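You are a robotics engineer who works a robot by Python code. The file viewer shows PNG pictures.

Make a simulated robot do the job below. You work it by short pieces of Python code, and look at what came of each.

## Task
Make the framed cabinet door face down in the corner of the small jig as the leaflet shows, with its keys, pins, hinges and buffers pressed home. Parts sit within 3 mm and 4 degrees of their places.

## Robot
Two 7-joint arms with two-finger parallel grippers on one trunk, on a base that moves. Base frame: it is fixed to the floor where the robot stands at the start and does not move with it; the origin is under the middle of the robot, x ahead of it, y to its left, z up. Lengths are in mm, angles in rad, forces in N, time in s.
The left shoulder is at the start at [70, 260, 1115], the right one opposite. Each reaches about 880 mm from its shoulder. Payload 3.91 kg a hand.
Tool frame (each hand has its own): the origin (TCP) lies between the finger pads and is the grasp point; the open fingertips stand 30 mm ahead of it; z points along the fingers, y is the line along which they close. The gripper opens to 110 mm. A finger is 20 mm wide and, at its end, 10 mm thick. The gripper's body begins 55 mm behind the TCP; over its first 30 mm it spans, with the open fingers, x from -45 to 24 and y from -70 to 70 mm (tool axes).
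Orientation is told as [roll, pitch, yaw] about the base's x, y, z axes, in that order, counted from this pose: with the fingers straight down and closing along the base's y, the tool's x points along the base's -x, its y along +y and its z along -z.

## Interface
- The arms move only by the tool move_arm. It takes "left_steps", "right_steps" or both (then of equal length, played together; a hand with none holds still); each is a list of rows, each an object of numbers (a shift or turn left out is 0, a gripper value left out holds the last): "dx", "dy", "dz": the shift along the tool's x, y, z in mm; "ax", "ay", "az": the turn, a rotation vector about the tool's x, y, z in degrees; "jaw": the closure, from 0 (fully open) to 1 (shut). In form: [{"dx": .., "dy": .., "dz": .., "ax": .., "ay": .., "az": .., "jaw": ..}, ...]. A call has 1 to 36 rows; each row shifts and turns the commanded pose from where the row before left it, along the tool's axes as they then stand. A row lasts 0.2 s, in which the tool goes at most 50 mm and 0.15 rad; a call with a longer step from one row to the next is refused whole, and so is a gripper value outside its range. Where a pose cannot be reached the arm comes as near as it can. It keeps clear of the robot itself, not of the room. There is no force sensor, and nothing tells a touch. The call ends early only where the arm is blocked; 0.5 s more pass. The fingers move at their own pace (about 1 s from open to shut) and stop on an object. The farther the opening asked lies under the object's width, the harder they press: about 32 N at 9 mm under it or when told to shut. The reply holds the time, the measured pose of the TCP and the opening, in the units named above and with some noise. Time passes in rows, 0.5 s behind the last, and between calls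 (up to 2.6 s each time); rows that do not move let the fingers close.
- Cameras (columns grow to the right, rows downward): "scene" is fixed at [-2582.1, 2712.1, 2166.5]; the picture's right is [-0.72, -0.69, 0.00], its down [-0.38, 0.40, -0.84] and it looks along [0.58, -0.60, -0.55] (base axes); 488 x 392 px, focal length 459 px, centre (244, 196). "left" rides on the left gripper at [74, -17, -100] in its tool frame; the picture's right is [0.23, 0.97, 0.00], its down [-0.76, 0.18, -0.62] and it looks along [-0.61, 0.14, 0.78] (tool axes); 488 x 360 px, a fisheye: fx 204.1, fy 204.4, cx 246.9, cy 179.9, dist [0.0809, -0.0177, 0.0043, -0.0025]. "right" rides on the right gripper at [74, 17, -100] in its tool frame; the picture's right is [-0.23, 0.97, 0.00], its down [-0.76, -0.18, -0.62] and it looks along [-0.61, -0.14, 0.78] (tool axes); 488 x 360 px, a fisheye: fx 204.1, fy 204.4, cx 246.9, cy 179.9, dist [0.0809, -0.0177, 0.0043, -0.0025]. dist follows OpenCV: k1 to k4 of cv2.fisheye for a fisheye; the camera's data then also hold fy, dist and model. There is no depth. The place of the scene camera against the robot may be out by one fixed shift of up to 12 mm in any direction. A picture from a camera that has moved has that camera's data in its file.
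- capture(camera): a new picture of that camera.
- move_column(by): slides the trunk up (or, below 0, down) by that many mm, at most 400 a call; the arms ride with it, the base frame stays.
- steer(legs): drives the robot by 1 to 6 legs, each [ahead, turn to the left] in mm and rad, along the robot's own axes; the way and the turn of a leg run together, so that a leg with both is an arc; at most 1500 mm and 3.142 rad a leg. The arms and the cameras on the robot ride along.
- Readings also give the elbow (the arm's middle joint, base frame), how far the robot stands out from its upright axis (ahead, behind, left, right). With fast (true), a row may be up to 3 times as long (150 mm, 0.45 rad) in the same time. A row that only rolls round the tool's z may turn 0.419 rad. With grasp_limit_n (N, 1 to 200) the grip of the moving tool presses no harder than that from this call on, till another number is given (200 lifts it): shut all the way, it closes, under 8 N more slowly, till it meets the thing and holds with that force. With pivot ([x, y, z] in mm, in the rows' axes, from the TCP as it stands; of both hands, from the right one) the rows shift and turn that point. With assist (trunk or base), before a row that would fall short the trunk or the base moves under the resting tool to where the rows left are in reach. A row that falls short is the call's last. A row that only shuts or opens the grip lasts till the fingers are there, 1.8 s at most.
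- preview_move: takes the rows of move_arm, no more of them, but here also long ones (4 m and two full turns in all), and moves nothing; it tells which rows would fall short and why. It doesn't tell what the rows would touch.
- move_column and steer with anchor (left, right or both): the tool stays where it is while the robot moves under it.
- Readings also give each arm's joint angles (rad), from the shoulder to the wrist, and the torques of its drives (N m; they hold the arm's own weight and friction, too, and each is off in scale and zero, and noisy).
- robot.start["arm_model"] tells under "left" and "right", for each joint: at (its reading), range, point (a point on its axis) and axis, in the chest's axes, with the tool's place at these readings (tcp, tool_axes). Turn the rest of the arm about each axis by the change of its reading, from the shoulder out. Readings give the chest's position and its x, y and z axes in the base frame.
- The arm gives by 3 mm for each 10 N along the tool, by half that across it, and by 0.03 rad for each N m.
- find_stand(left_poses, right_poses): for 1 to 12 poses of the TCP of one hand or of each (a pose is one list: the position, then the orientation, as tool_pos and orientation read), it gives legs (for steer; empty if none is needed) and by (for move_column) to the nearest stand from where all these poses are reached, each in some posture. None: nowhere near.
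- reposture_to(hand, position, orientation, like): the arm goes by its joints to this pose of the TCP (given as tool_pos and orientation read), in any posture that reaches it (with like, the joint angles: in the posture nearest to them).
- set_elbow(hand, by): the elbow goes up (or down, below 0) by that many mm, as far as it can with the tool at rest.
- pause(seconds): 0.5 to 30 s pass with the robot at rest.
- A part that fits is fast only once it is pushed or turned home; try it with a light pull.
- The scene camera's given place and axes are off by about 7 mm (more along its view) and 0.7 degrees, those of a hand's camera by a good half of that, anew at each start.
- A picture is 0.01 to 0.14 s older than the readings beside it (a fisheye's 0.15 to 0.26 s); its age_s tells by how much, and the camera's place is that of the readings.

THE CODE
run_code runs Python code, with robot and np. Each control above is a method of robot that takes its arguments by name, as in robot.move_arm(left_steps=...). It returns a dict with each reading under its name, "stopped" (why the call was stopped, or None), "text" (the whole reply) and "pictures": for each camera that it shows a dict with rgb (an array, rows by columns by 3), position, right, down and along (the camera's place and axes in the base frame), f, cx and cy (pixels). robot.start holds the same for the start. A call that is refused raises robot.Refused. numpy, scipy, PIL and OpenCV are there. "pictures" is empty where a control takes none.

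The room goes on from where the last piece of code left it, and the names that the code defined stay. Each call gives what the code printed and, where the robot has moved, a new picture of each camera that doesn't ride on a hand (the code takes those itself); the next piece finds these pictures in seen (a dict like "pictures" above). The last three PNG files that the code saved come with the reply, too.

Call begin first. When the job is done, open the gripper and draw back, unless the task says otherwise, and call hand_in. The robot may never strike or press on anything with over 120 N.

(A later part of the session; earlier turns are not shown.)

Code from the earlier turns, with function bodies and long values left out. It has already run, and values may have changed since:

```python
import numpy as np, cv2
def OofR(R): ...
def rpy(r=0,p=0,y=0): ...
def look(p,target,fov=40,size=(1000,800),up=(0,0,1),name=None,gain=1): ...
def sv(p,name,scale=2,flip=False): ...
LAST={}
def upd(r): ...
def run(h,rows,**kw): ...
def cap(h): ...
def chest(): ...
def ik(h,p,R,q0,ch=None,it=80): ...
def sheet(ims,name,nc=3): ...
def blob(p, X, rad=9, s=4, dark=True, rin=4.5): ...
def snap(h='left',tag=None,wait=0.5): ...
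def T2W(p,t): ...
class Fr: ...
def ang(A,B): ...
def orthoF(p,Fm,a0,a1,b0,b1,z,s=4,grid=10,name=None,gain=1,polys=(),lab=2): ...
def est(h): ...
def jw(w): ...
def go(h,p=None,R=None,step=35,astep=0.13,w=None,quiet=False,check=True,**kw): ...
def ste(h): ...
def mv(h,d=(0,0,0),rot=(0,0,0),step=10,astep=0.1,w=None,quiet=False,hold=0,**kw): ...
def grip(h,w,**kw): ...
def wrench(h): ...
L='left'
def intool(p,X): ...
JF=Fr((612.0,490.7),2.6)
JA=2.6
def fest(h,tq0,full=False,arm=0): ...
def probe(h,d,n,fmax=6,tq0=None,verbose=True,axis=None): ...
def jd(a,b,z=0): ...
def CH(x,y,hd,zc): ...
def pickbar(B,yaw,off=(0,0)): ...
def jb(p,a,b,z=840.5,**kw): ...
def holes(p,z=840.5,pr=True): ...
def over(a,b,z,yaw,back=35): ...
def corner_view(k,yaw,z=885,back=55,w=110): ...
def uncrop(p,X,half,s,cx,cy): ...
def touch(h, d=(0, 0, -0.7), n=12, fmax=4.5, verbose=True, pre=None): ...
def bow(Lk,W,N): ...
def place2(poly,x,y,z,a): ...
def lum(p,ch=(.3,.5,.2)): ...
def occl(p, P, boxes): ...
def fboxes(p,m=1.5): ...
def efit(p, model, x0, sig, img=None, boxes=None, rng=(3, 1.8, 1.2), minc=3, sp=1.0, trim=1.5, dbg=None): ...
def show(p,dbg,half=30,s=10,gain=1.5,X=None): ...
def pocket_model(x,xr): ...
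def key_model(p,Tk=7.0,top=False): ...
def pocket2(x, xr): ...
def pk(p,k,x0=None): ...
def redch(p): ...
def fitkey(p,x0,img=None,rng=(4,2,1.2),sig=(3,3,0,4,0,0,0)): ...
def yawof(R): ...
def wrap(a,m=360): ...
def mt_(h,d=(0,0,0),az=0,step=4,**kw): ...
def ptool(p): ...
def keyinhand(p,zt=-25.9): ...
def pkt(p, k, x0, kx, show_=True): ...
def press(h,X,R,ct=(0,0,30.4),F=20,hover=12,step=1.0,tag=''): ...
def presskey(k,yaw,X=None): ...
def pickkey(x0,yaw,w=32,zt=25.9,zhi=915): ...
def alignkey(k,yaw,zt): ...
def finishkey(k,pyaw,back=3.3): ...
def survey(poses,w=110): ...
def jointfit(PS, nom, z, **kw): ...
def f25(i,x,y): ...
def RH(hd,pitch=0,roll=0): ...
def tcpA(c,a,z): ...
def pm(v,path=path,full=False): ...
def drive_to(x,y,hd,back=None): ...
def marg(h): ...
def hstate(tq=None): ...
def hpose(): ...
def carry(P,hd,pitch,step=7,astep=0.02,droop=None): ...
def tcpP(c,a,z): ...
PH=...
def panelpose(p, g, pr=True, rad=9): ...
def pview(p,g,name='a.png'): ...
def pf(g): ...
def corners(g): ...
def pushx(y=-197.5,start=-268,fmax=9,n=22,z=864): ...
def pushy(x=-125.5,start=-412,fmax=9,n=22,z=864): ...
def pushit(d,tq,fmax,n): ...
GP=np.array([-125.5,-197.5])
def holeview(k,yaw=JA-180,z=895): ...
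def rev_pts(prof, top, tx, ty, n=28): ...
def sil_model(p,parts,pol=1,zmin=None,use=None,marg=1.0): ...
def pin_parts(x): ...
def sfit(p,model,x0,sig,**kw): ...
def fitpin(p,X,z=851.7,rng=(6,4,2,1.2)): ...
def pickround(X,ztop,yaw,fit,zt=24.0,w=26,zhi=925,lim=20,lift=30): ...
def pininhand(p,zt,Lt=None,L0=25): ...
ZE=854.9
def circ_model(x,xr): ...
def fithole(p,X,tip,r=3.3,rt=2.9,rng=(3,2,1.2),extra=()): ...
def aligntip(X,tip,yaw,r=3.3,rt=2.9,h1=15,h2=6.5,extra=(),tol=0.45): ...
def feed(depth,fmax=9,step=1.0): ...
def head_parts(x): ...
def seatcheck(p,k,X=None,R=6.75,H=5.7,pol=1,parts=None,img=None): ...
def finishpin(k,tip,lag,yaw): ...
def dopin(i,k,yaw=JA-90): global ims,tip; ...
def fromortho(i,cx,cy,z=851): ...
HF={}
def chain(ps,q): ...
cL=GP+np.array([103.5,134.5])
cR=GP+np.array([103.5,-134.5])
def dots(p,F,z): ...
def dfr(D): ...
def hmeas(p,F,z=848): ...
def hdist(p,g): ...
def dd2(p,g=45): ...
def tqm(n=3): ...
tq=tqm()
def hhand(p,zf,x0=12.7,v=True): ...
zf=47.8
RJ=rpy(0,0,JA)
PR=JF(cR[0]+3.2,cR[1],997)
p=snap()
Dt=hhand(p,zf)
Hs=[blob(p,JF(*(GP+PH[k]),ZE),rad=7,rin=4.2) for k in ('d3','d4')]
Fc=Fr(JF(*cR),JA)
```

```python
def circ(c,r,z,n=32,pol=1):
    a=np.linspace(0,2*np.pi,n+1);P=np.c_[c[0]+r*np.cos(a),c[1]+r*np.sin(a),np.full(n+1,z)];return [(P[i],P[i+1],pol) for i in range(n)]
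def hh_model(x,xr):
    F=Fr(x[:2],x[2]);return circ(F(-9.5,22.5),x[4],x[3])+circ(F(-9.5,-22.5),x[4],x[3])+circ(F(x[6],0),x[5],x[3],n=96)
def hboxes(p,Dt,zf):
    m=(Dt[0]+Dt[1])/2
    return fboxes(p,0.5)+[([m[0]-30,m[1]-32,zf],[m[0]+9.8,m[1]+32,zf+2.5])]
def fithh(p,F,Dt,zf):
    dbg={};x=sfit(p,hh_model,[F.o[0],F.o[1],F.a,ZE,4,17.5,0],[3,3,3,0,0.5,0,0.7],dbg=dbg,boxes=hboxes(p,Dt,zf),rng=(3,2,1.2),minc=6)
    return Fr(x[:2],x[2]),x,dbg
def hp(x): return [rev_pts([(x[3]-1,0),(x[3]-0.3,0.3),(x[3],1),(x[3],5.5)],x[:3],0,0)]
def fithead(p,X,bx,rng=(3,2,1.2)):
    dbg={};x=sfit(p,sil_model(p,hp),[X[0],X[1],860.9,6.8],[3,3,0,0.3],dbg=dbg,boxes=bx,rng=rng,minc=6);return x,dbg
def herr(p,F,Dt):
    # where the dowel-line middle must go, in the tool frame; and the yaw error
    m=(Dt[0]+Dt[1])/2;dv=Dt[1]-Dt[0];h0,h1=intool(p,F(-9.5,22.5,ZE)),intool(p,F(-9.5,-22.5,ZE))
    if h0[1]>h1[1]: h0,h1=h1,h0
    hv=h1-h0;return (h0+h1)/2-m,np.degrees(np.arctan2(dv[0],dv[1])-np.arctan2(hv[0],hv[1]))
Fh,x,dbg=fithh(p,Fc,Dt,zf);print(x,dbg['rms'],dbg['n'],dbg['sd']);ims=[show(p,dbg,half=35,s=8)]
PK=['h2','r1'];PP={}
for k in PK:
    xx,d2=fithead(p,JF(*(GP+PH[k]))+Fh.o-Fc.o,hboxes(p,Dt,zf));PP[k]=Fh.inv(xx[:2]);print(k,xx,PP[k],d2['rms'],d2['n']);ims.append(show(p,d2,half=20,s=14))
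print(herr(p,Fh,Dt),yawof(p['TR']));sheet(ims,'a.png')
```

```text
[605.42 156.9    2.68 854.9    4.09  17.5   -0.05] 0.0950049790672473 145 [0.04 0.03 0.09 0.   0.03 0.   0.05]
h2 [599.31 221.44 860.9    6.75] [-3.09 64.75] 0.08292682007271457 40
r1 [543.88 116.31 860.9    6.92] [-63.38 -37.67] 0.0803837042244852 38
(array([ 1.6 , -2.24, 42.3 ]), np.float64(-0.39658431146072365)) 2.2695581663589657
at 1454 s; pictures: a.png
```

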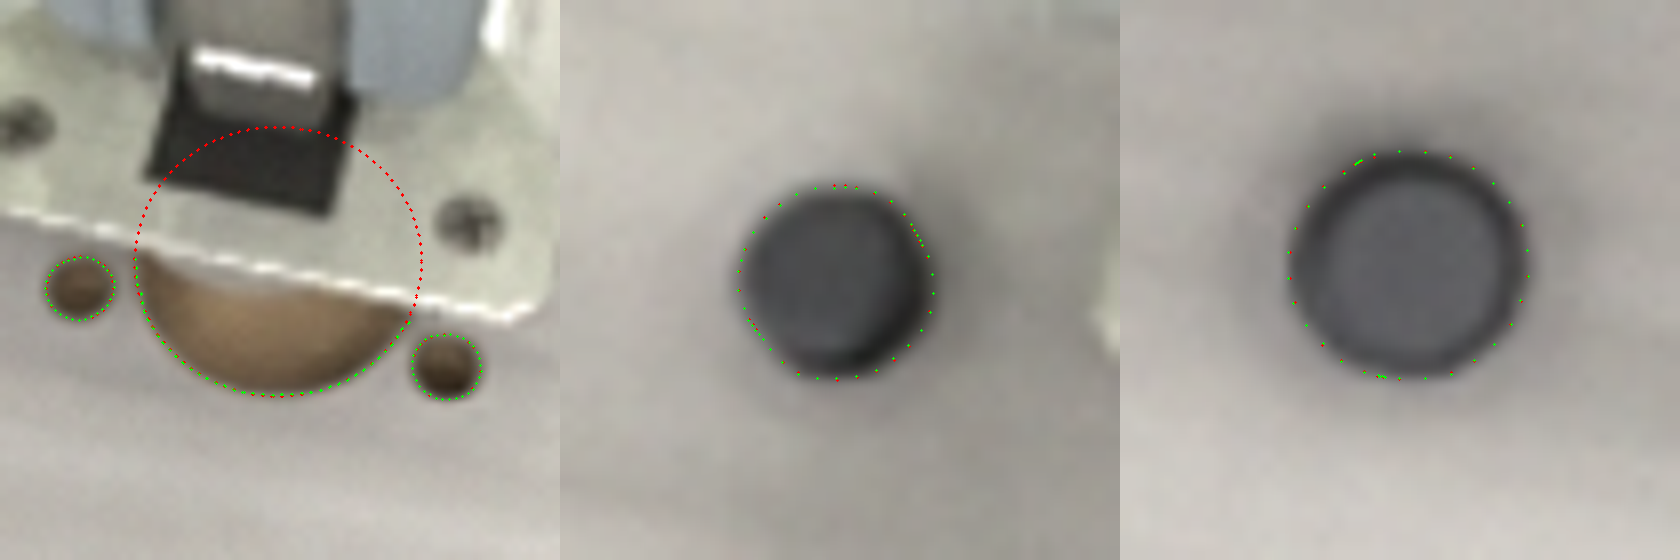

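```python
def track(p,F,PP,Dt,zf):
    bx=hboxes(p,Dt,zf);Q=[];M=[];dd=[]
    for k in PP:
        xx,d2=fithead(p,F(*PP[k]),bx,rng=(4,2.5,1.5,1.2));assert d2['rms']<0.3 and d2['n']>20,(d2['rms'],d2['n']);Q.append(xx[:2]);M.append(PP[k]);dd.append(d2)
    Q=np.array(Q);M=np.array(M);c=p['position']
    sc=np.linalg.norm(M[1]-M[0])/np.linalg.norm(Q[1]-Q[0])   # scale about the camera's foot = height error
    Qs=c[:2]+(Q-c[:2])*sc;a=ang(Qs[0],Qs[1])-ang(M[0],M[1]);F2=Fr((0,0),a);o=(Qs-M@F2.M.T).mean(0)
    return Fr(o,wrap(a)),(sc-1)*(c[2]-860.9)
def hoverfit(F,Dt,zf,PK):
    p=snap();Fh,x,dbg=fithh(p,F,Dt,zf);assert dbg['rms']<0.25 and dbg['n']>70,(dbg['rms'],dbg['n']);PP={}
    for k in PK:
        xx,d2=fithead(p,Fh(*(np.array(PH[k])-(103.5,np.sign(PH[k][1])*134.5))),hboxes(p,Dt,zf));PP[k]=Fh.inv(xx[:2])
    e,da=herr(p,Fh,Dt);print('hover',Fh.o,round(Fh.a,2),PP,e,round(da,2),dbg['n'],round(dbg['rms'],2));return Fh,PP,e,da
e,da=herr(p,Fh,Dt);mt_(L,(e[0],e[1],4),az=da,step=2)
Fh,PP,e,da=hoverfit(Fh,Dt,zf,PK)
mt_(L,(e[0]*0.6,e[1]*0.6,e[2]-15.5),az=da*0.5,step=4)
for it in range(6):
    p=snap();Fh,dz=track(p,Fh,PP,Dt,zf);e,da=herr(p,Fh,Dt);print(Fh.o,round(Fh.a,2),'dz',round(dz,1),'e',e,'da',round(da,2),LAST['left_joint angles'][6])
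    if np.abs(e[:2]).max()<0.35 and abs(da)<0.4: break
    mt_(L,(e[0]*0.65,e[1]*0.65,0),az=da*0.6 if abs(da)>0.2 else 0)
hhand(p,zf);print(np.degrees(OofR(p['TR'])))
look(p,T2W(p,[10,0,50]),fov=50,name='a.png',gain=1.3);
```

```text
hover [603.91 156.96] 2.47 {'h2': array([-3.25, 64.66]), 'r1': array([-63.07, -37.89])} [-0.32  0.61 38.19] 0.35 109 0.1
[604.11 157.06] 2.43 dz 0.3 e [-0.28  0.   14.3 ] da 0.38 2.857
dots mid [12.64  0.46 47.8 ] dist 44.94 skew deg 0.04
[-0.26  0.15  2.79]
at 1458 s; pictures: scene, a.png
```

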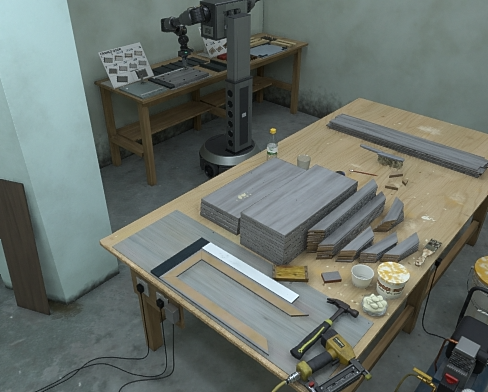

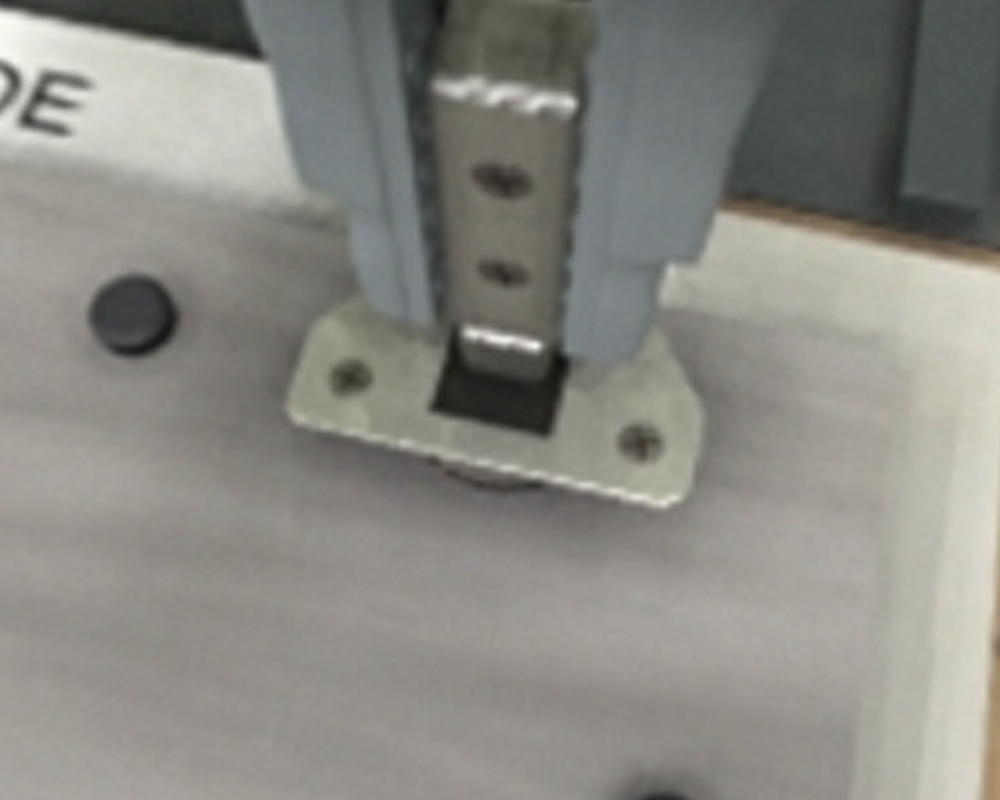

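```python
mt_(L,(-0.1,0,0),az=0.25)
print(est(L)[0]);pf,lag,Ff=feed(9,fmax=9)
p=snap();hhand(p,zf);Fh,dz=track(p,Fh,PP,Dt,zf);print(herr(p,Fh,Dt),dz)
look(p,T2W(p,[10,0,50]),fov=50,name='a.png',gain=1.3);
```

```text
[607.4  156.98 918.48]
z/F 916.3/-0 915.8/1 914.9/0 914.0/0 912.8/-0 912.6/3 910.3/1 909.5/1 909.4/2 907.8/1 906.8/1 905.9/1 904.8/1 903.8/2 904.0/0 904.2/5 904.2/7 lag 2.7 F [ 1.5 -1.   7.4]
dots mid [12.69  0.55 47.8 ] dist 45.02 skew deg 0.08
(array([ 0.8 , -0.13,  1.47]), np.float64(-0.01678346406236002)) -0.7119687521332035
at 1467 s; pictures: scene, a.png
```

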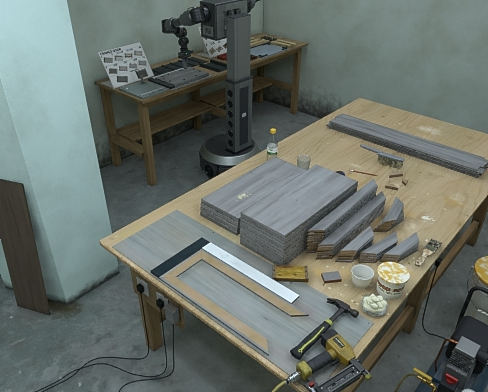

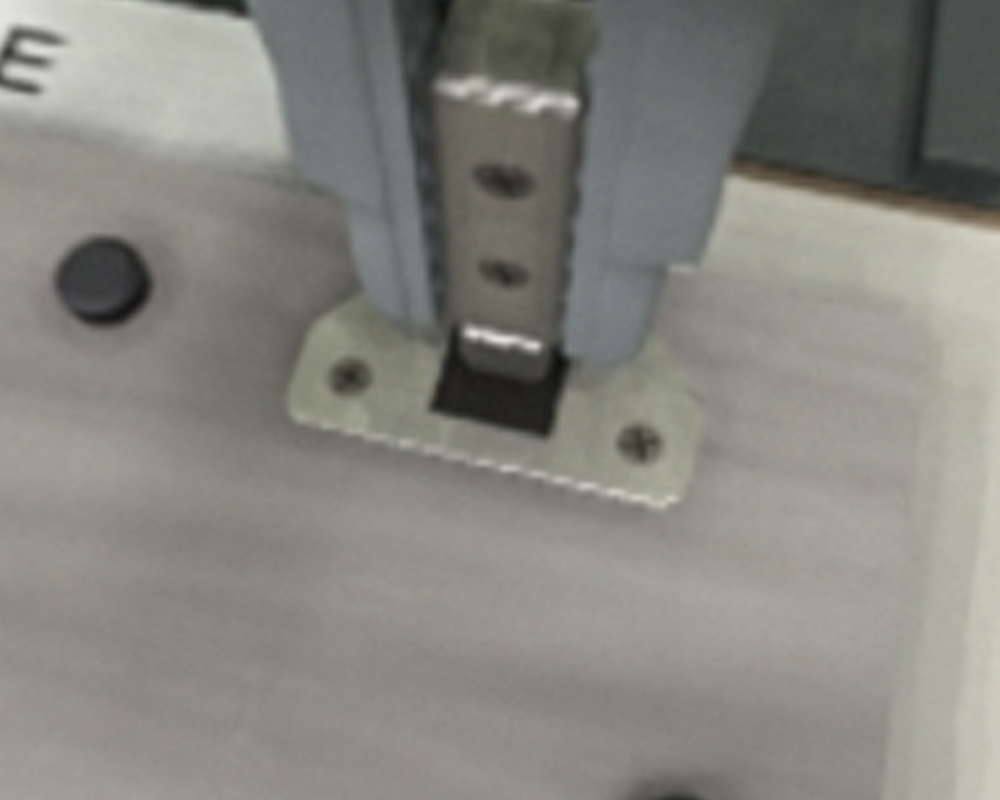

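```python
def pushlog(n,tq0,fmax,step=1.0):
    out=[]
    for i in range(n):
        r=run(L,[dict(dz=step)]);P,_=est(L);Fz=fest(L,tq0);out.append('%.1f/%.0f'%(P[2],Fz[2]))
        if r['stopped'] or abs(Fz[2])>fmax: break
    print(' '.join(out),Fz.round(1),r['stopped']);return i+1
# unload first to get a clean torque zero
mt_(L,(0,0,-2.2),step=1.1);tq0=tqm();print(est(L)[0])
n=pushlog(14,tq0,33)
run(L,[dict(dx=0.)]*3);print(est(L)[0],fest(L,tq0).round(1))
p=snap();hhand(p,zf);Fh,dz=track(p,Fh,PP,Dt,zf);print(herr(p,Fh,Dt),dz,np.degrees(OofR(p['TR'])))
look(p,T2W(p,[10,0,50]),fov=50,name='a.png',gain=1.3);
mt_(L,(0,0,-n+1),step=2);print(est(L)[0],fest(L,tq0).round(1))
```

```text
[608.14 157.2  904.14]
903.9/4 903.9/5 903.6/8 903.7/10 904.1/12 904.1/15 904.1/17 903.2/19 903.2/22 903.9/24 903.9/26 902.3/26 902.1/27 901.2/27 [-1.3  3.1 27.1] None
[607.93 157.17 901.15] [-1.8  2.8 26.8]
dots mid [12.02  0.86 47.8 ] dist 45.74 skew deg 0.06
(array([ 1.11, -0.1 , -1.62]), np.float64(-0.008110230848416417)) 0.1176502361887768 [-0.1  -0.29  2.37]
[607.88 156.91 901.08] [ 0.6 -0.6 -4.6]
at 1476 s; pictures: scene, a.png
```

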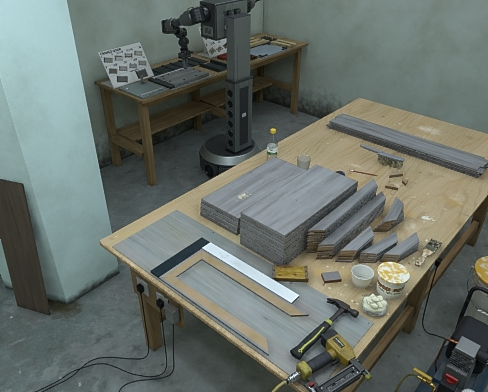

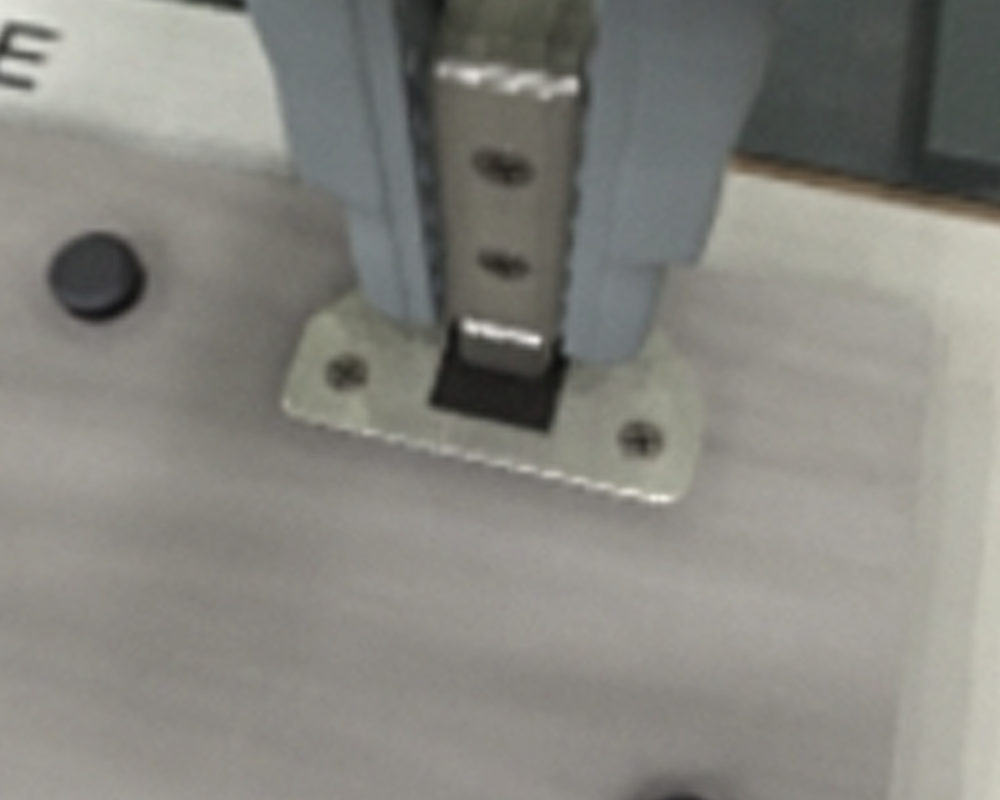

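```python
zf2=45.4
def pulltest(n,tq0,Fh,PP,Dt,zf,step=0.7):
    for i in range(n):
        run(L,[dict(dz=-step)]);P,_=est(L);Fz=fest(L,tq0);p=snap();F2,dz=track(p,Fh,PP,Dt,zf)
        D=hhand(p,zf,v=False);print('z %.1f F %.1f  cam height over pins %.1f dots %.2f'%(P[2],Fz[2],p['position'][2]-860.9+dz,np.linalg.norm(D[0]-D[1])))
        if Fz[2]<-8: break
    return i+1
p=snap();Dt=hhand(p,zf2);F2,dz=track(p,Fh,PP,Dt,zf2);print(p['position'][2]-860.9+dz,fest(L,tq0))
n=pulltest(3,tq0,Fh,PP,Dt,zf2)
mt_(L,(0,0,n*0.7+2),step=1.5);print(est(L)[0],fest(L,tq0).round(1))
```

```text
dots mid [13.03  0.59 45.4 ] dist 44.98 skew deg 0.04
141.82169121455027 [ 0.65 -0.29 -3.71]
z 901.2 F -8.0  cam height over pins 141.8 dots 44.92
[608.32 156.99 901.59] [0.4 0.6 1.9]
at 1478 s; pictures: scene
```

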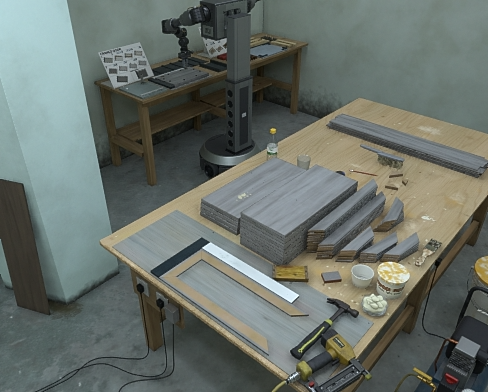

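```python
mt_(L,(0,0,-0.5));grip(L,26)
p=snap();F2,dz=track(p,Fh,PP,Dt,zf2);t=intool(p,F2(2.5,0,ZE+1.5));print(t)
mt_(L,(t[0]*0.8,t[1]*0.8,t[2]-33),step=3);tq0=tqm(2);print(est(L)[0])
n=pushlog(24,tq0,42)
run(L,[dict(dx=0.)]*2);print(est(L)[0],fest(L,tq0).round(1))
mt_(L,(0,0,-n),step=3);grip(L,36);mt_(L,(0,0,-85),step=10)
p=snap();look(p,Fh(0,0,870),fov=50,name='a.png',gain=1.3);print(est(L)[0])
```

```text
grip 26.3
[ 1.03 -0.43 44.06]
[606.4  157.18 889.36]
888.5/0 888.5/-0 887.2/1 887.3/4 887.0/7 886.9/9 886.9/12 886.6/14 886.3/17 886.9/18 886.9/21 887.0/23 887.0/25 887.2/28 886.8/30 886.8/32 886.6/35 886.6/35 886.8/39 886.7/41 886.8/44 [-2.7  5.1 43.8] None
[606.7  156.86 886.81] [-2.   4.8 41.4]
grip 36.3
[605.88 156.88 973.91]
at 1494 s; pictures: scene, a.png
```

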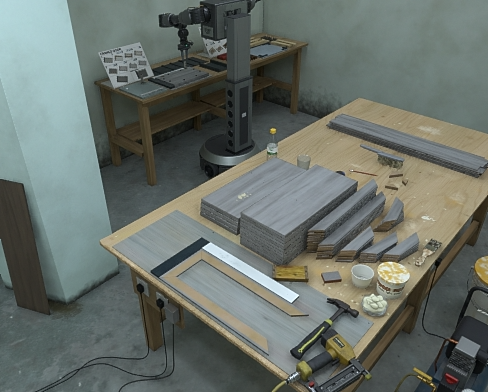

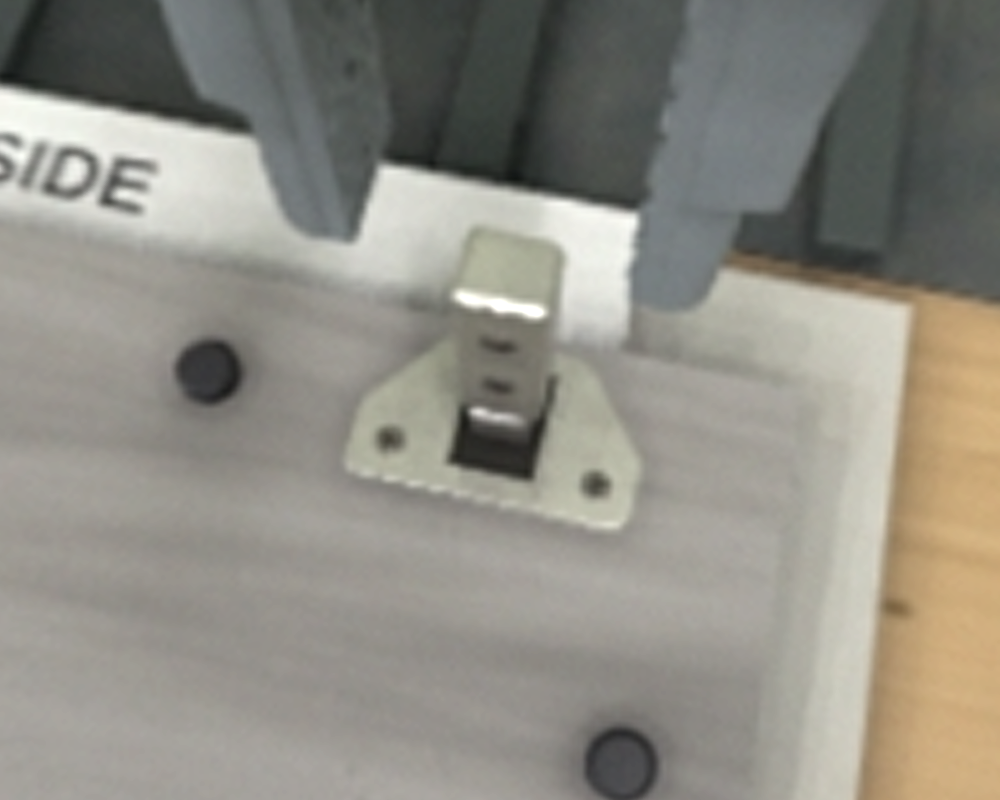

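```python
mv(L,(0,0,25),step=12,quiet=True)
go(L,[540,330,1000],rpy(0,0,-60),quiet=True)
go(L,[530,450,1000],rpy(0,0,-170),quiet=True)
go(L,[560,540,1000],rpy(0,0,-250))
go(L,HF['B'](4.5,0,985),rpy(0,0,-265.6),w=38)
go(L,HF['B'](4.5,0,955),rpy(0,0,-265.6),step=10)
p=snap();F,dd,t,da=hmeas(p,HF['B']);print(F.o,F.a,dd,t,da);sv(p,'a.png')
```

```text
left [560.2 539.2 999.3] [  0.06   0.2  109.86] w 36.3 q [ 1.65  1.04 -2.18  1.82 -1.03 -0.09 -2.06] zc 1388.9
left [605.2 625.  986.1] [-0.29 -0.04 94.39] w 37.5 q [ 1.59  1.02 -2.19  1.43 -0.97  0.09 -2.63] zc 1392.6
left [607.4 623.8 954.1] [-0.24  0.01 94.42] w 37.5 q [ 1.51  0.98 -2.18  1.36 -0.91  0.09 -2.64] zc 1392.6
[606.93 620.46] -266.2043725687872 44.94826454936772 [ -1.29   1.03 106.11] -0.6205290984368617
at 1508 s; pictures: scene, a.png
```

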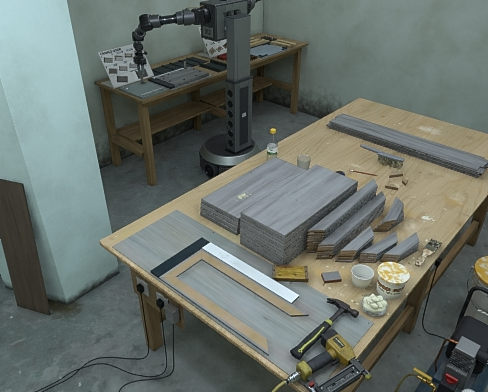

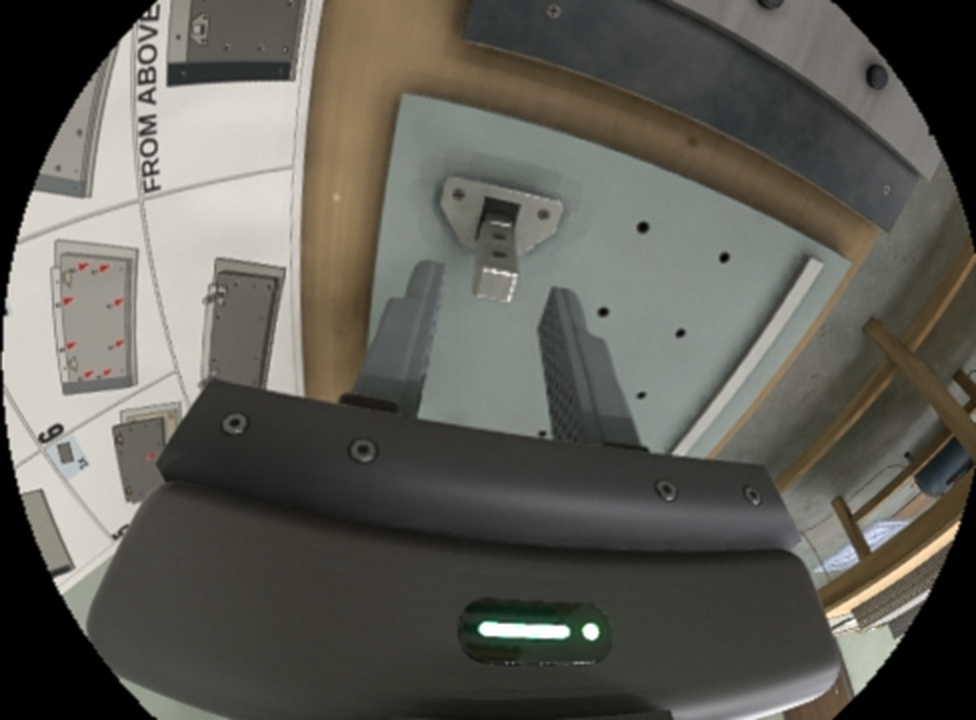

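```python
mt_(L,(t[0],t[1],0),az=-da);mt_(L,(0,0,t[2]-54),step=8);grip(L,28)
for it in range(5):
    p=snap();F,dd,t,da=hmeas(p,F);t=intool(p,F(4.0,0,848));print(F.o,F.a,dd,t,da)
    if it>0 and np.abs(t[:2]).max()<0.55: break
    mt_(L,(t[0]*0.7,t[1]*0.7,(t[2]-47.5) if it==0 else 0),az=-da*0.7 if it==0 else 0,step=2)
assert np.abs(t[:2]).max()<1.2
x0=t[0]+13.5;zg=t[2]
grip(L,0,grasp_limit_n=200);run(L,[dict(dx=0.)]*5);print(LAST['left_grip_width'],est(L)[0])
p=snap();Dt=hhand(p,zg,x0)
mv(L,(0,0,8),step=4,quiet=True)
for i in range(3): upd(robot.pause(seconds=0.7));p=snap();Dt=hhand(p,zg,x0)
look(p,T2W(p,[0,0,20]),fov=50,name='a.png',gain=1.3);
```

```text
grip 28.7
[606.06 620.38] -265.86540089353355 44.964181499448415 [-0.05  0.   55.31] 0.17749423555949306
[606.43 619.8 ] -265.80978448408996 44.93540794304924 [ 0.73  0.22 47.33] 0.30734432860970173
[606.23 620.  ] -265.94250913928875 44.918342694269164 [-0.09 -0.41 46.45] 0.1852197850041648
grip 16.4
16.3 [605.83 624.03 894.42]
dots mid [13.39  0.01 46.45] dist 45.12 skew deg 0.27
dots mid [13.41  0.02 46.45] dist 45.11 skew deg 0.25
dots mid [13.43  0.03 46.45] dist 45.12 skew deg 0.25
dots mid [13.4   0.04 46.45] dist 45.06 skew deg 0.28
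at 1520 s; pictures: scene, a.png
```

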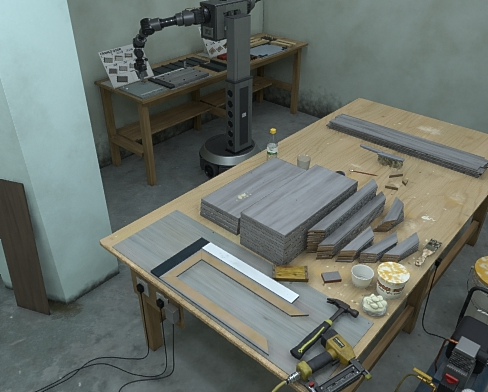

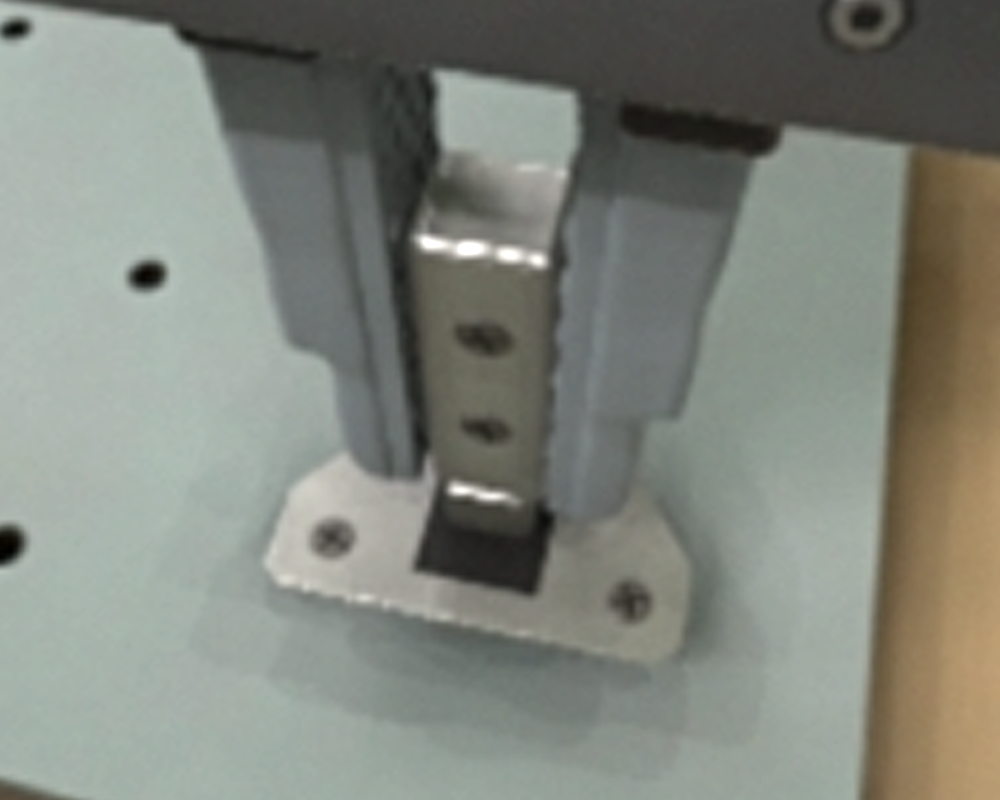

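```python
zf=46.3
def chk():
    p=snap();D=hhand(p,zf,13.4);assert D is not None and abs(np.linalg.norm(D[0]-D[1])-45)<0.5;return p,D
mv(L,(0,0,20),step=5,quiet=True);chk()
mv(L,(0,0,45),step=12,quiet=True);chk()
go(L,[550,520,970],rpy(0,0,-230),step=20,astep=0.08,quiet=True)
go(L,[530,450,970],rpy(0,0,-130),step=20,astep=0.1,quiet=True)
go(L,[550,430,970],rpy(0,0,-30),step=20,astep=0.1,quiet=True)
go(L,JF(cL[0]+3.9,cL[1],965),RJ,step=15,astep=0.08,quiet=True)
go(L,JF(cL[0]+3.9,cL[1],ZE+42+zf),RJ,step=8)
p,Dt=chk()
Fc=Fr(JF(*cL),JA)
orthoF(p,Fc,-80,30,-80,60,ZE,s=7,grid=5,gain=1.3,name='a.png');
```

```text
dots mid [13.44  0.02 46.3 ] dist 45.01 skew deg 0.28
dots mid [13.41  0.04 46.3 ] dist 45.04 skew deg 0.31
left [596.5 428.3 943.8] [0.07 0.1  2.68] w 16.3 q [ 1.23  0.78 -1.71  1.65 -1.21 -0.27  2.45] zc 1397.0
dots mid [13.27  0.37 46.3 ] dist 44.73 skew deg 0.01
at 1537 s; pictures: scene, a.png
```

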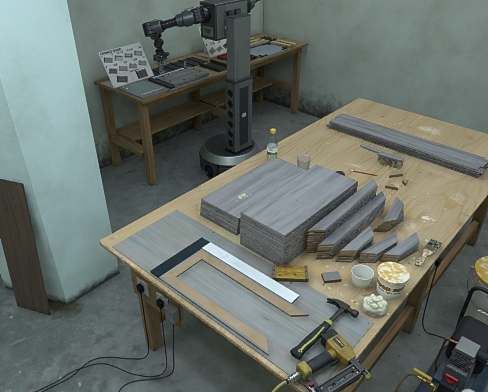

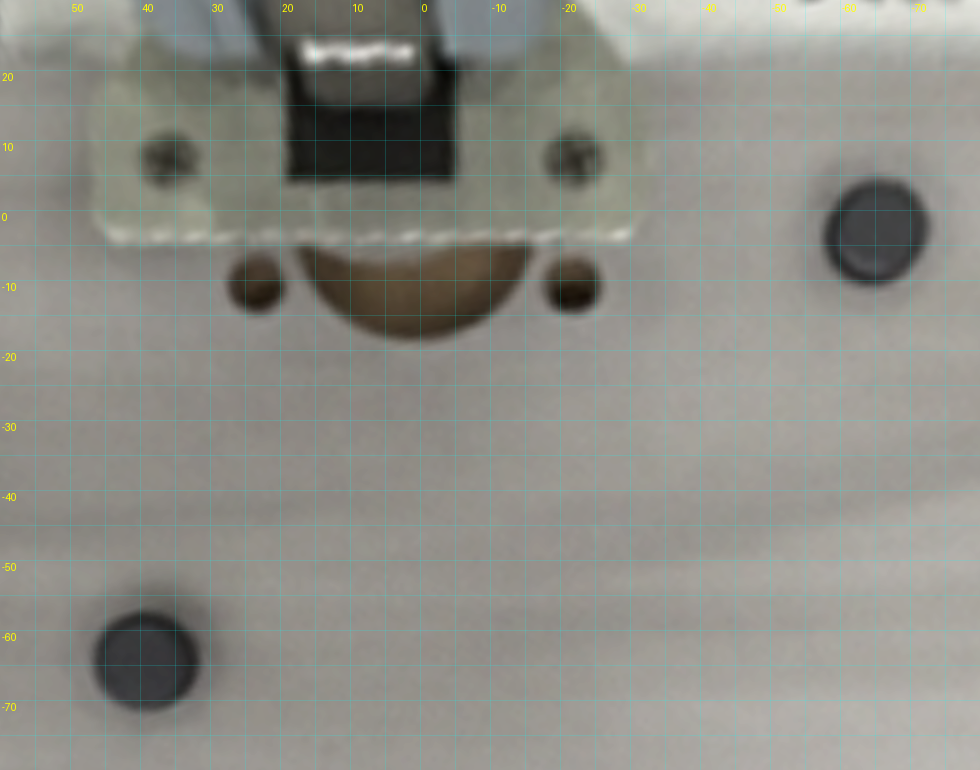

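```python
Dt=[np.array([13.29,-22.28,zf]),np.array([13.41,22.72,zf])]
PK=['h1','l1']
Fh,PP,e,da=hoverfit(Fc,Dt,zf,PK)
mt_(L,(e[0]*0.8,e[1]*0.8,3),az=da*0.6,step=2)
Fh,PP,e,da=hoverfit(Fh,Dt,zf,PK)
mt_(L,(e[0]*0.6,e[1]*0.6,e[2]-15.5),az=da*0.5,step=4)
for it in range(6):
    p=snap();Fh,dz=track(p,Fh,PP,Dt,zf);e,da=herr(p,Fh,Dt);print(Fh.o,round(Fh.a,2),'dz',round(dz,1),'e',e,'da',round(da,2))
    if np.abs(e[:2]).max()<0.35 and abs(da)<0.4: break
    mt_(L,(e[0]*0.65,e[1]*0.65,0),az=da*0.6 if abs(da)>0.2 else 0)
hhand(p,zf,13.4);print(np.degrees(OofR(p['TR'])))
look(p,T2W(p,[10,0,50]),fov=50,name='a.png',gain=1.3);
```

```text
hover [591.77 427.34] 2.62 {'h1': array([ -3.1 , -65.19]), 'l1': array([-63.43,  37.45])} [ 0.44 -1.39 42.62] 0.25 138 0.1
hover [591.47 426.92] 2.31 {'h1': array([ -2.83, -64.87]), 'l1': array([-63.47,  37.08])} [ 0.02 -1.   39.25] 0.03 115 0.09
[591.75 427.29] 2.37 dz -0.6 e [ 0.08 -0.05 15.17] da 0.04
dots mid [13.26  0.4  46.3 ] dist 44.72 skew deg -0.01
[0.14 0.11 2.25]
at 1541 s; pictures: scene, a.png
```

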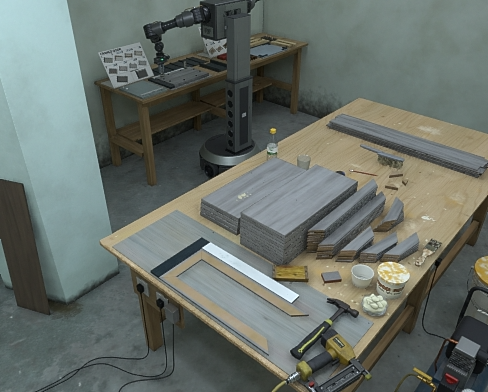

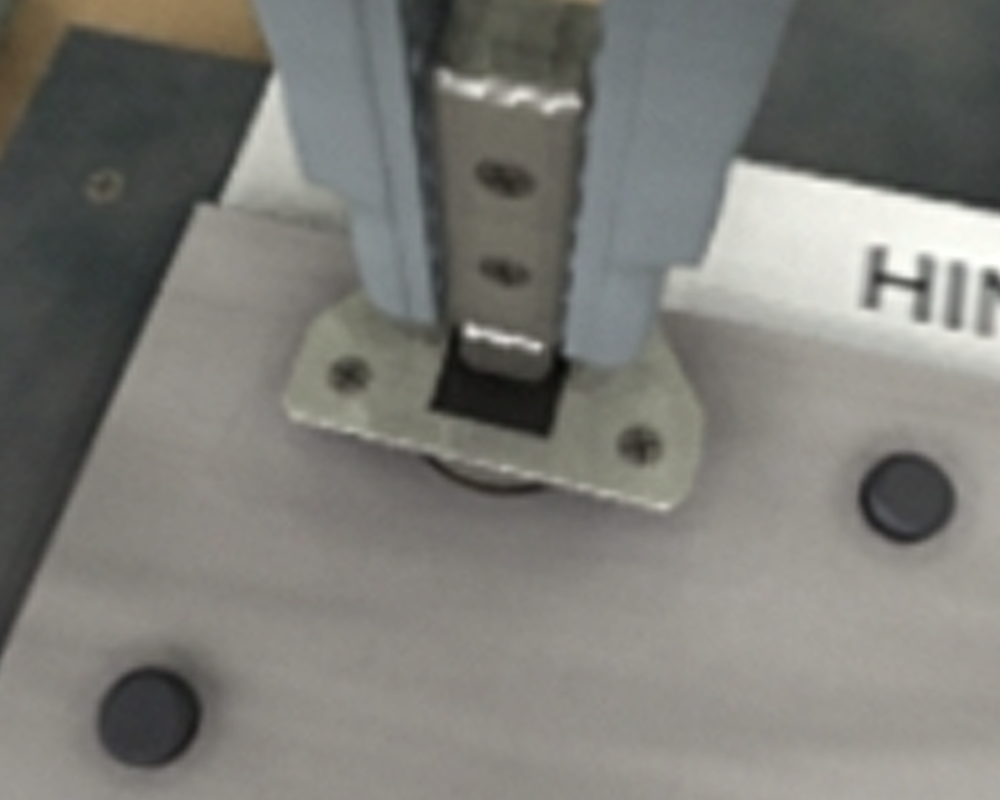

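```python
print(est(L)[0]);tq0=tqm(2);pf,lag,Ff=feed(9,fmax=9)
p=snap();hhand(p,zf,13.4);Fh,dz=track(p,Fh,PP,Dt,zf);print(herr(p,Fh,Dt),dz)
look(p,T2W(p,[10,0,50]),fov=50,name='a.png',gain=1.3);
```

```text
[595.81 427.11 916.34]
z/F 916.3/1 914.0/0 912.6/0 911.9/0 911.6/0 910.3/0 908.9/0 908.8/1 907.0/0 906.7/1 904.6/-0 903.8/-1 903.7/1 902.1/-0 902.1/4 902.2/7 902.2/9 lag 2.6 F [-1.3  0.6  9. ]
dots mid [13.28  0.38 46.3 ] dist 44.72 skew deg -0.01
(array([ 0.44, -0.05,  1.19]), np.float64(0.10533292327805535)) 0.1504582224283274
at 1550 s; pictures: scene, a.png
```

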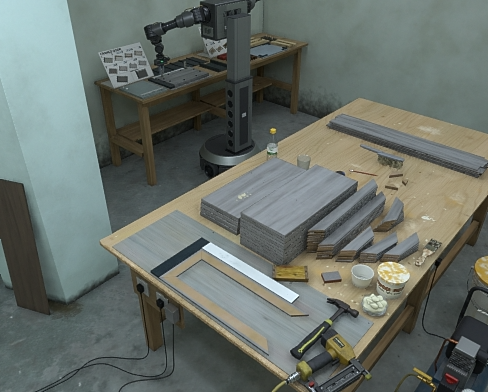

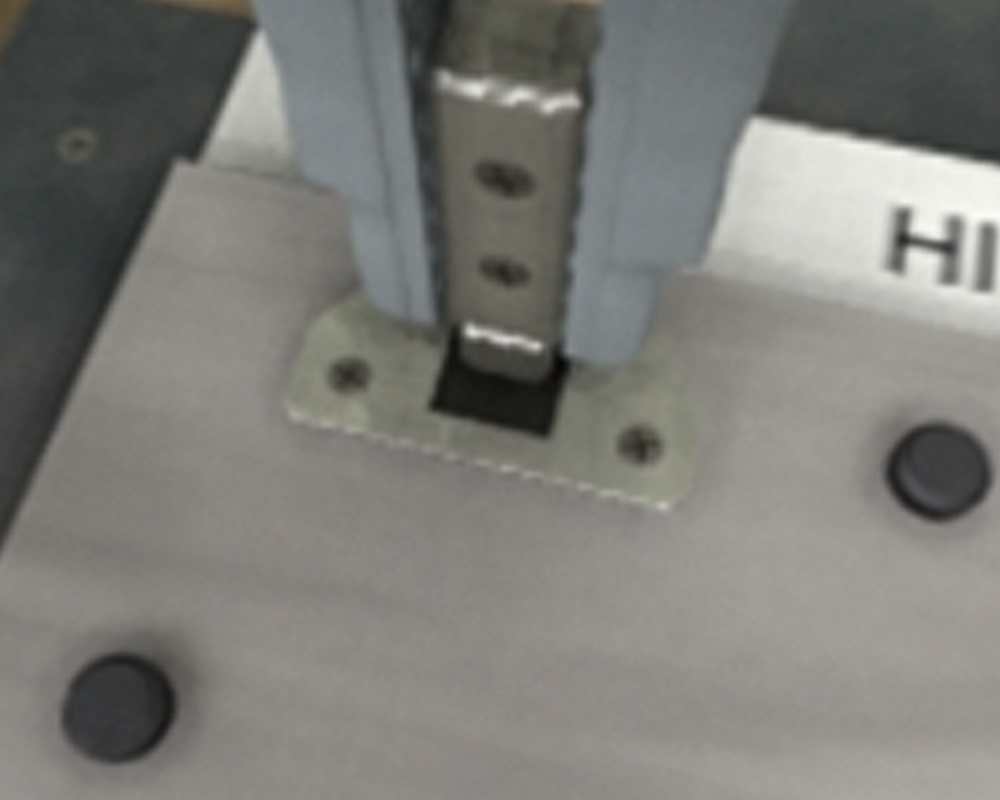

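```python
n=pushlog(9,tq0,24)
run(L,[dict(dx=0.)]*3);print(est(L)[0],fest(L,tq0).round(1))
# unload, then a light pull
mt_(L,(0,0,-n-1),step=2);print(est(L)[0],fest(L,tq0).round(1))
p=snap();hhand(p,zf,13.4)
n=pulltest(6,tq0,Fh,PP,Dt,zf,step=0.8)
mt_(L,(0,0,2.5),step=1.5);print(est(L)[0],fest(L,tq0).round(1))
```

```text
902.4/12 902.4/14 902.8/16 902.5/19 902.2/21 902.2/23 902.4/26 [-3.3  2.7 25.5] None
[597.02 426.24 902.54] [-2.4  3.2 23.2]
[596.38 426.18 902.23] [-0.6  0.4  3.8]
dots mid [13.31  0.36 46.3 ] dist 44.72 skew deg 0.03
z 902.3 F 1.7  cam height over pins 143.6 dots 44.72
z 902.0 F 3.0  cam height over pins 143.6 dots 44.71
z 902.0 F -0.4  cam height over pins 143.6 dots 44.67
z 902.3 F -2.8  cam height over pins 143.6 dots 44.67
z 902.2 F -5.9  cam height over pins 143.6 dots 44.71
z 902.2 F -8.4  cam height over pins 143.6 dots 44.70
[596.65 425.78 902.33] [-2.1 -0.   0.8]
at 1561 s; pictures: scene
```

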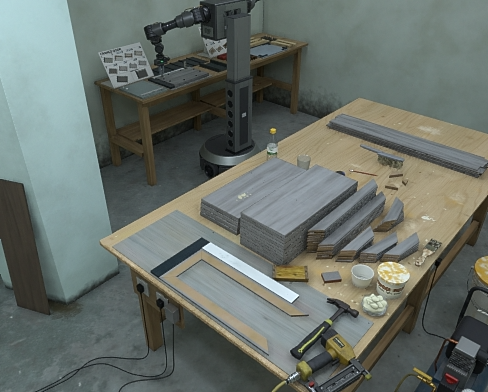

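```python
grip(L,26)
p=snap();F2,dz=track(p,Fh,PP,Dt,zf);t=intool(p,F2(2.5,0,ZE+1.5));print(t)
mt_(L,(t[0]*0.8,t[1]*0.8,t[2]-33),step=3);tq0=tqm(2);print(est(L)[0])
n=pushlog(24,tq0,40)
run(L,[dict(dx=0.)]*2);print(est(L)[0],fest(L,tq0).round(1))
mt_(L,(0,0,-n),step=3);grip(L,36);mt_(L,(0,0,-85),step=10)
p=snap();look(p,Fh(0,0,870),fov=50,name='a.png',gain=1.3);print(est(L)[0])
# reach check for buffers
q0=np.array(LAST['left_joint angles'])
for yw in (-20,-60,-100):
    chain([('b1',[582,793,870],yw),('b2',[632,795,870],yw)],q0)
for yw in (-20,-60,-100,-150):
    chain([('bL',JF(*(GP+PH['bL']),885),yw),('bR',JF(*(GP+PH['bR']),885),yw)],q0)
```

```text
grip 26.4
[ 1.53  0.42 45.47]
[594.72 426.9  890.22]
888.5/2 887.7/1 886.3/2 886.3/5 886.5/7 886.5/10 886.0/12 886.0/15 886.3/11 886.2/17 886.2/19 886.8/21 886.6/23 886.3/25 886.3/27 885.9/30 886.0/32 886.2/34 886.3/36 885.7/38 885.7/40 [-5.4  3.7 40.5] None
[595.18 426.45 885.71] [-4.7  3.6 39.1]
grip 36.3
[593.87 427.3  973.96]
b1 -20 [582 793 870] [ 1.05  0.77 -2.4   0.32 -0.5   0.8   1.44] 0.0 0.16
b2 -20 [632 795 870] [ 1.14  0.77 -2.57  0.43 -0.04  0.84  1.97] 141.1 0.0
b1 -60 [582 793 870] [ 1.05  0.77 -2.4   0.32 -0.5   0.8   0.75] 0.0 0.16
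b2 -60 [632 795 870] [ 1.14  0.77 -2.57  0.43 -0.04  0.84  1.27] 141.1 0.0
b1 -100 [582 793 870] [ 1.05  0.77 -2.4   0.32 -0.5   0.8   0.05] 0.0 0.16
b2 -100 [632 795 870] [ 1.14  0.77 -2.57  0.43 -0.04  0.84  0.57] 141.1 0.0
bL -20 [384. 455. 885.] [ 0.9   1.07 -1.82  2.12 -0.94 -0.68  2.08] 0.0 0.39
bR -20 [400. 111. 885.] [ 1.   -0.   -1.88  1.81 -1.42 -0.62  3.  ] 21.2 0.0
bL -60 [384. 455. 885.] [ 0.91  1.07 -1.82  2.12 -0.94 -0.68  1.38] 0.0 0.39
bR -60 [400. 111. 885.] [ 1.17 -0.08 -2.11  1.84 -1.18 -0.52  2.45] 0.0 0.28
bL -100 [384. 455. 885.] [ 0.91  1.07 -1.83  2.12 -0.94 -0.68  0.68] 0.0 0.39
bR -100 [400. 111. 885.] [ 1.18 -0.09 -2.13  1.84 -1.17 -0.51  1.76] 0.0 0.3
bL -150 [384. 455. 885.] [ 0.91  1.07 -1.83  2.12 -0.94 -0.68 -0.19] 0.0 0.39
bR -150 [400. 111. 885.] [ 1.18 -0.09 -2.13  1.84 -1.16 -0.51  0.89] 0.0 0.3
at 1578 s; pictures: scene, a.png
```

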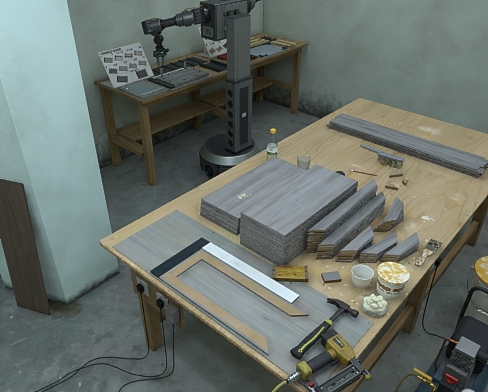

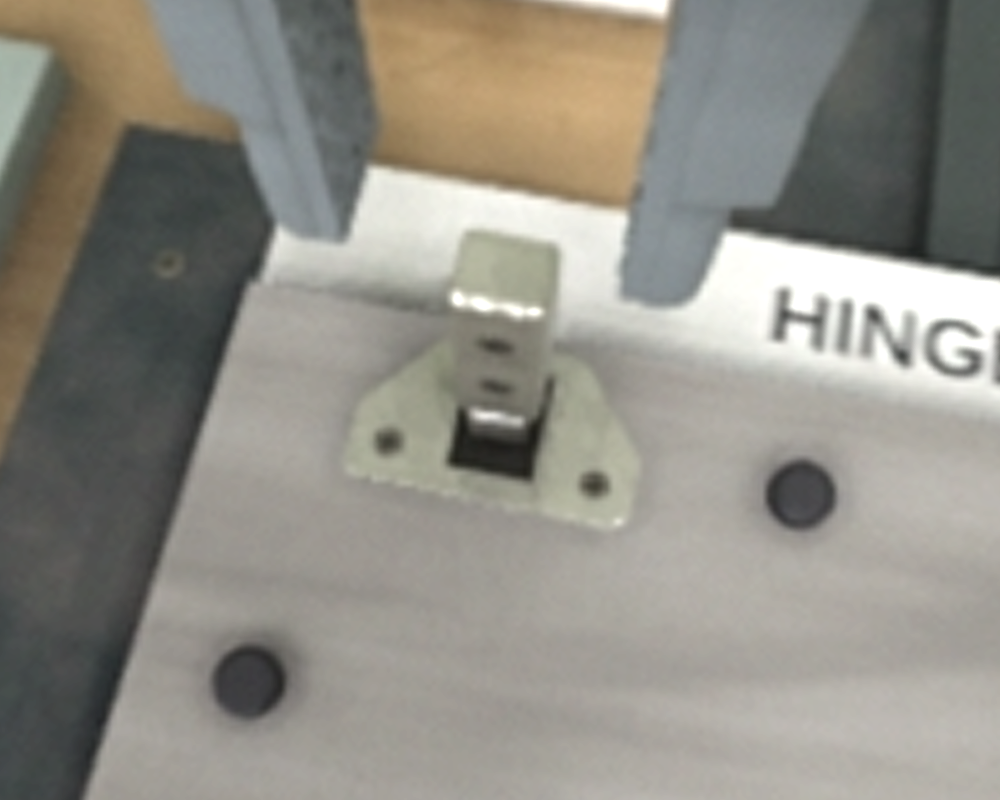

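```python
c,Rc=chest();print(c)
for dzc in (-60,-100,-140):
    ch=(c+[0,0,dzc],Rc);print('dz',dzc)
    for nm,P,yw in [('b1',[582,793,870],-60),('b2',[632,795,870],-60),('b2hi',[632,795,950],-60),('mid',[500,600,950],-60),('bL',JF(*(GP+PH['bL']),885),-90),('bLhi',JF(*(GP+PH['bL']),930),-90),('bR',JF(*(GP+PH['bR']),885),-90),('bRhi',JF(*(GP+PH['bR']),930),-90)]:
        q,e,m=ik(L,P,rpy(0,0,yw),np.array([1.2,0.9,-1.9,1.2,-1.0,0,1.0]),ch);print(' ',nm,q.round(2),round(e,1),round(m,2))
print(LAST['right_tool_pos'],LAST['right_elbow'])
```

```text
[ 118.4   90.1 1395.2]
dz -60
  b1 [ 1.23  0.92 -2.09  0.55 -0.9   0.51  0.39] 0.0 0.47
  b2 [ 1.13  0.7  -2.57  0.16 -0.38  1.04  0.94] 41.9 0.0
  b2hi [ 1.42  0.8  -2.42  0.42 -0.94  0.78  0.45] 0.0 0.15
  mid [ 1.51  1.29 -1.95  1.88 -1.15 -0.15  1.08] 0.0 0.32
  bL [ 1.18  1.1  -1.99  2.3  -1.06 -0.63  1.07] 0.0 0.21
  bLhi [ 1.39  1.1  -2.1   2.43 -1.14 -0.57  1.22] 0.0 0.08
  bR [ 1.36 -0.15 -2.14  2.02 -1.16 -0.41  2.14] 0.0 0.26
  bRhi [ 1.5  -0.18 -2.11  2.13 -1.14 -0.33  2.25] 0.0 0.22
dz -100
  b1 [ 1.34  1.   -2.04  0.69 -1.02  0.4   0.35] 0.0 0.44
  b2 [ 1.31  0.76 -2.51  0.35 -0.73  0.88  0.62] 0.0 0.06
  b2hi [ 1.53  0.84 -2.37  0.48 -1.08  0.7   0.35] 0.0 0.19
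  mid [ 1.69  1.32 -2.03  1.94 -1.24 -0.09  1.12] 0.0 0.23
  bL [ 1.37  1.1  -2.09  2.42 -1.13 -0.58  1.21] 0.0 0.1
  bLhi [ 1.59  1.1  -2.19  2.51 -1.19 -0.48  1.34] 13.7 0.0
  bR [ 1.49 -0.17 -2.12  2.12 -1.15 -0.34  2.24] 0.0 0.23
  bRhi [ 1.63 -0.19 -2.07  2.22 -1.12 -0.25  2.33] 0.0 0.21
dz -140
  b1 [ 1.47  1.06 -2.06  0.8  -1.11  0.35  0.35] 0.0 0.36
  b2 [ 1.42  0.8  -2.42  0.42 -0.94  0.78  0.45] 0.0 0.15
  b2hi [ 1.64  0.86 -2.37  0.52 -1.19  0.66  0.29] 0.0 0.19
  mid [ 1.89  1.33 -2.12  1.99 -1.32 -0.03  1.16] 0.0 0.15
  bL [ 1.56  1.1  -2.18  2.51 -1.18 -0.5   1.32] 5.5 0.0
  bLhi [ 1.79  1.1  -2.26  2.51 -1.23 -0.37  1.43] 73.5 0.0
  bR [ 1.61 -0.19 -2.08  2.21 -1.12 -0.26  2.32] 0.0 0.21
  bRhi [ 1.76 -0.2  -2.02  2.28 -1.08 -0.16  2.39] 0.0 0.21
[548.8, -328.5, 1082.9] [378.6, -497.6, 1416.4]
at 1578 s; pictures: none, as the robot has not moved
```

```python
pr=cap('right');sv(pr,'a.png')
print(robot.preview_move(right_steps=[dict(dz=-40)]*3)['text'])
```

```text
every row is in reach
at 1578 s; pictures: scene, a.png
```

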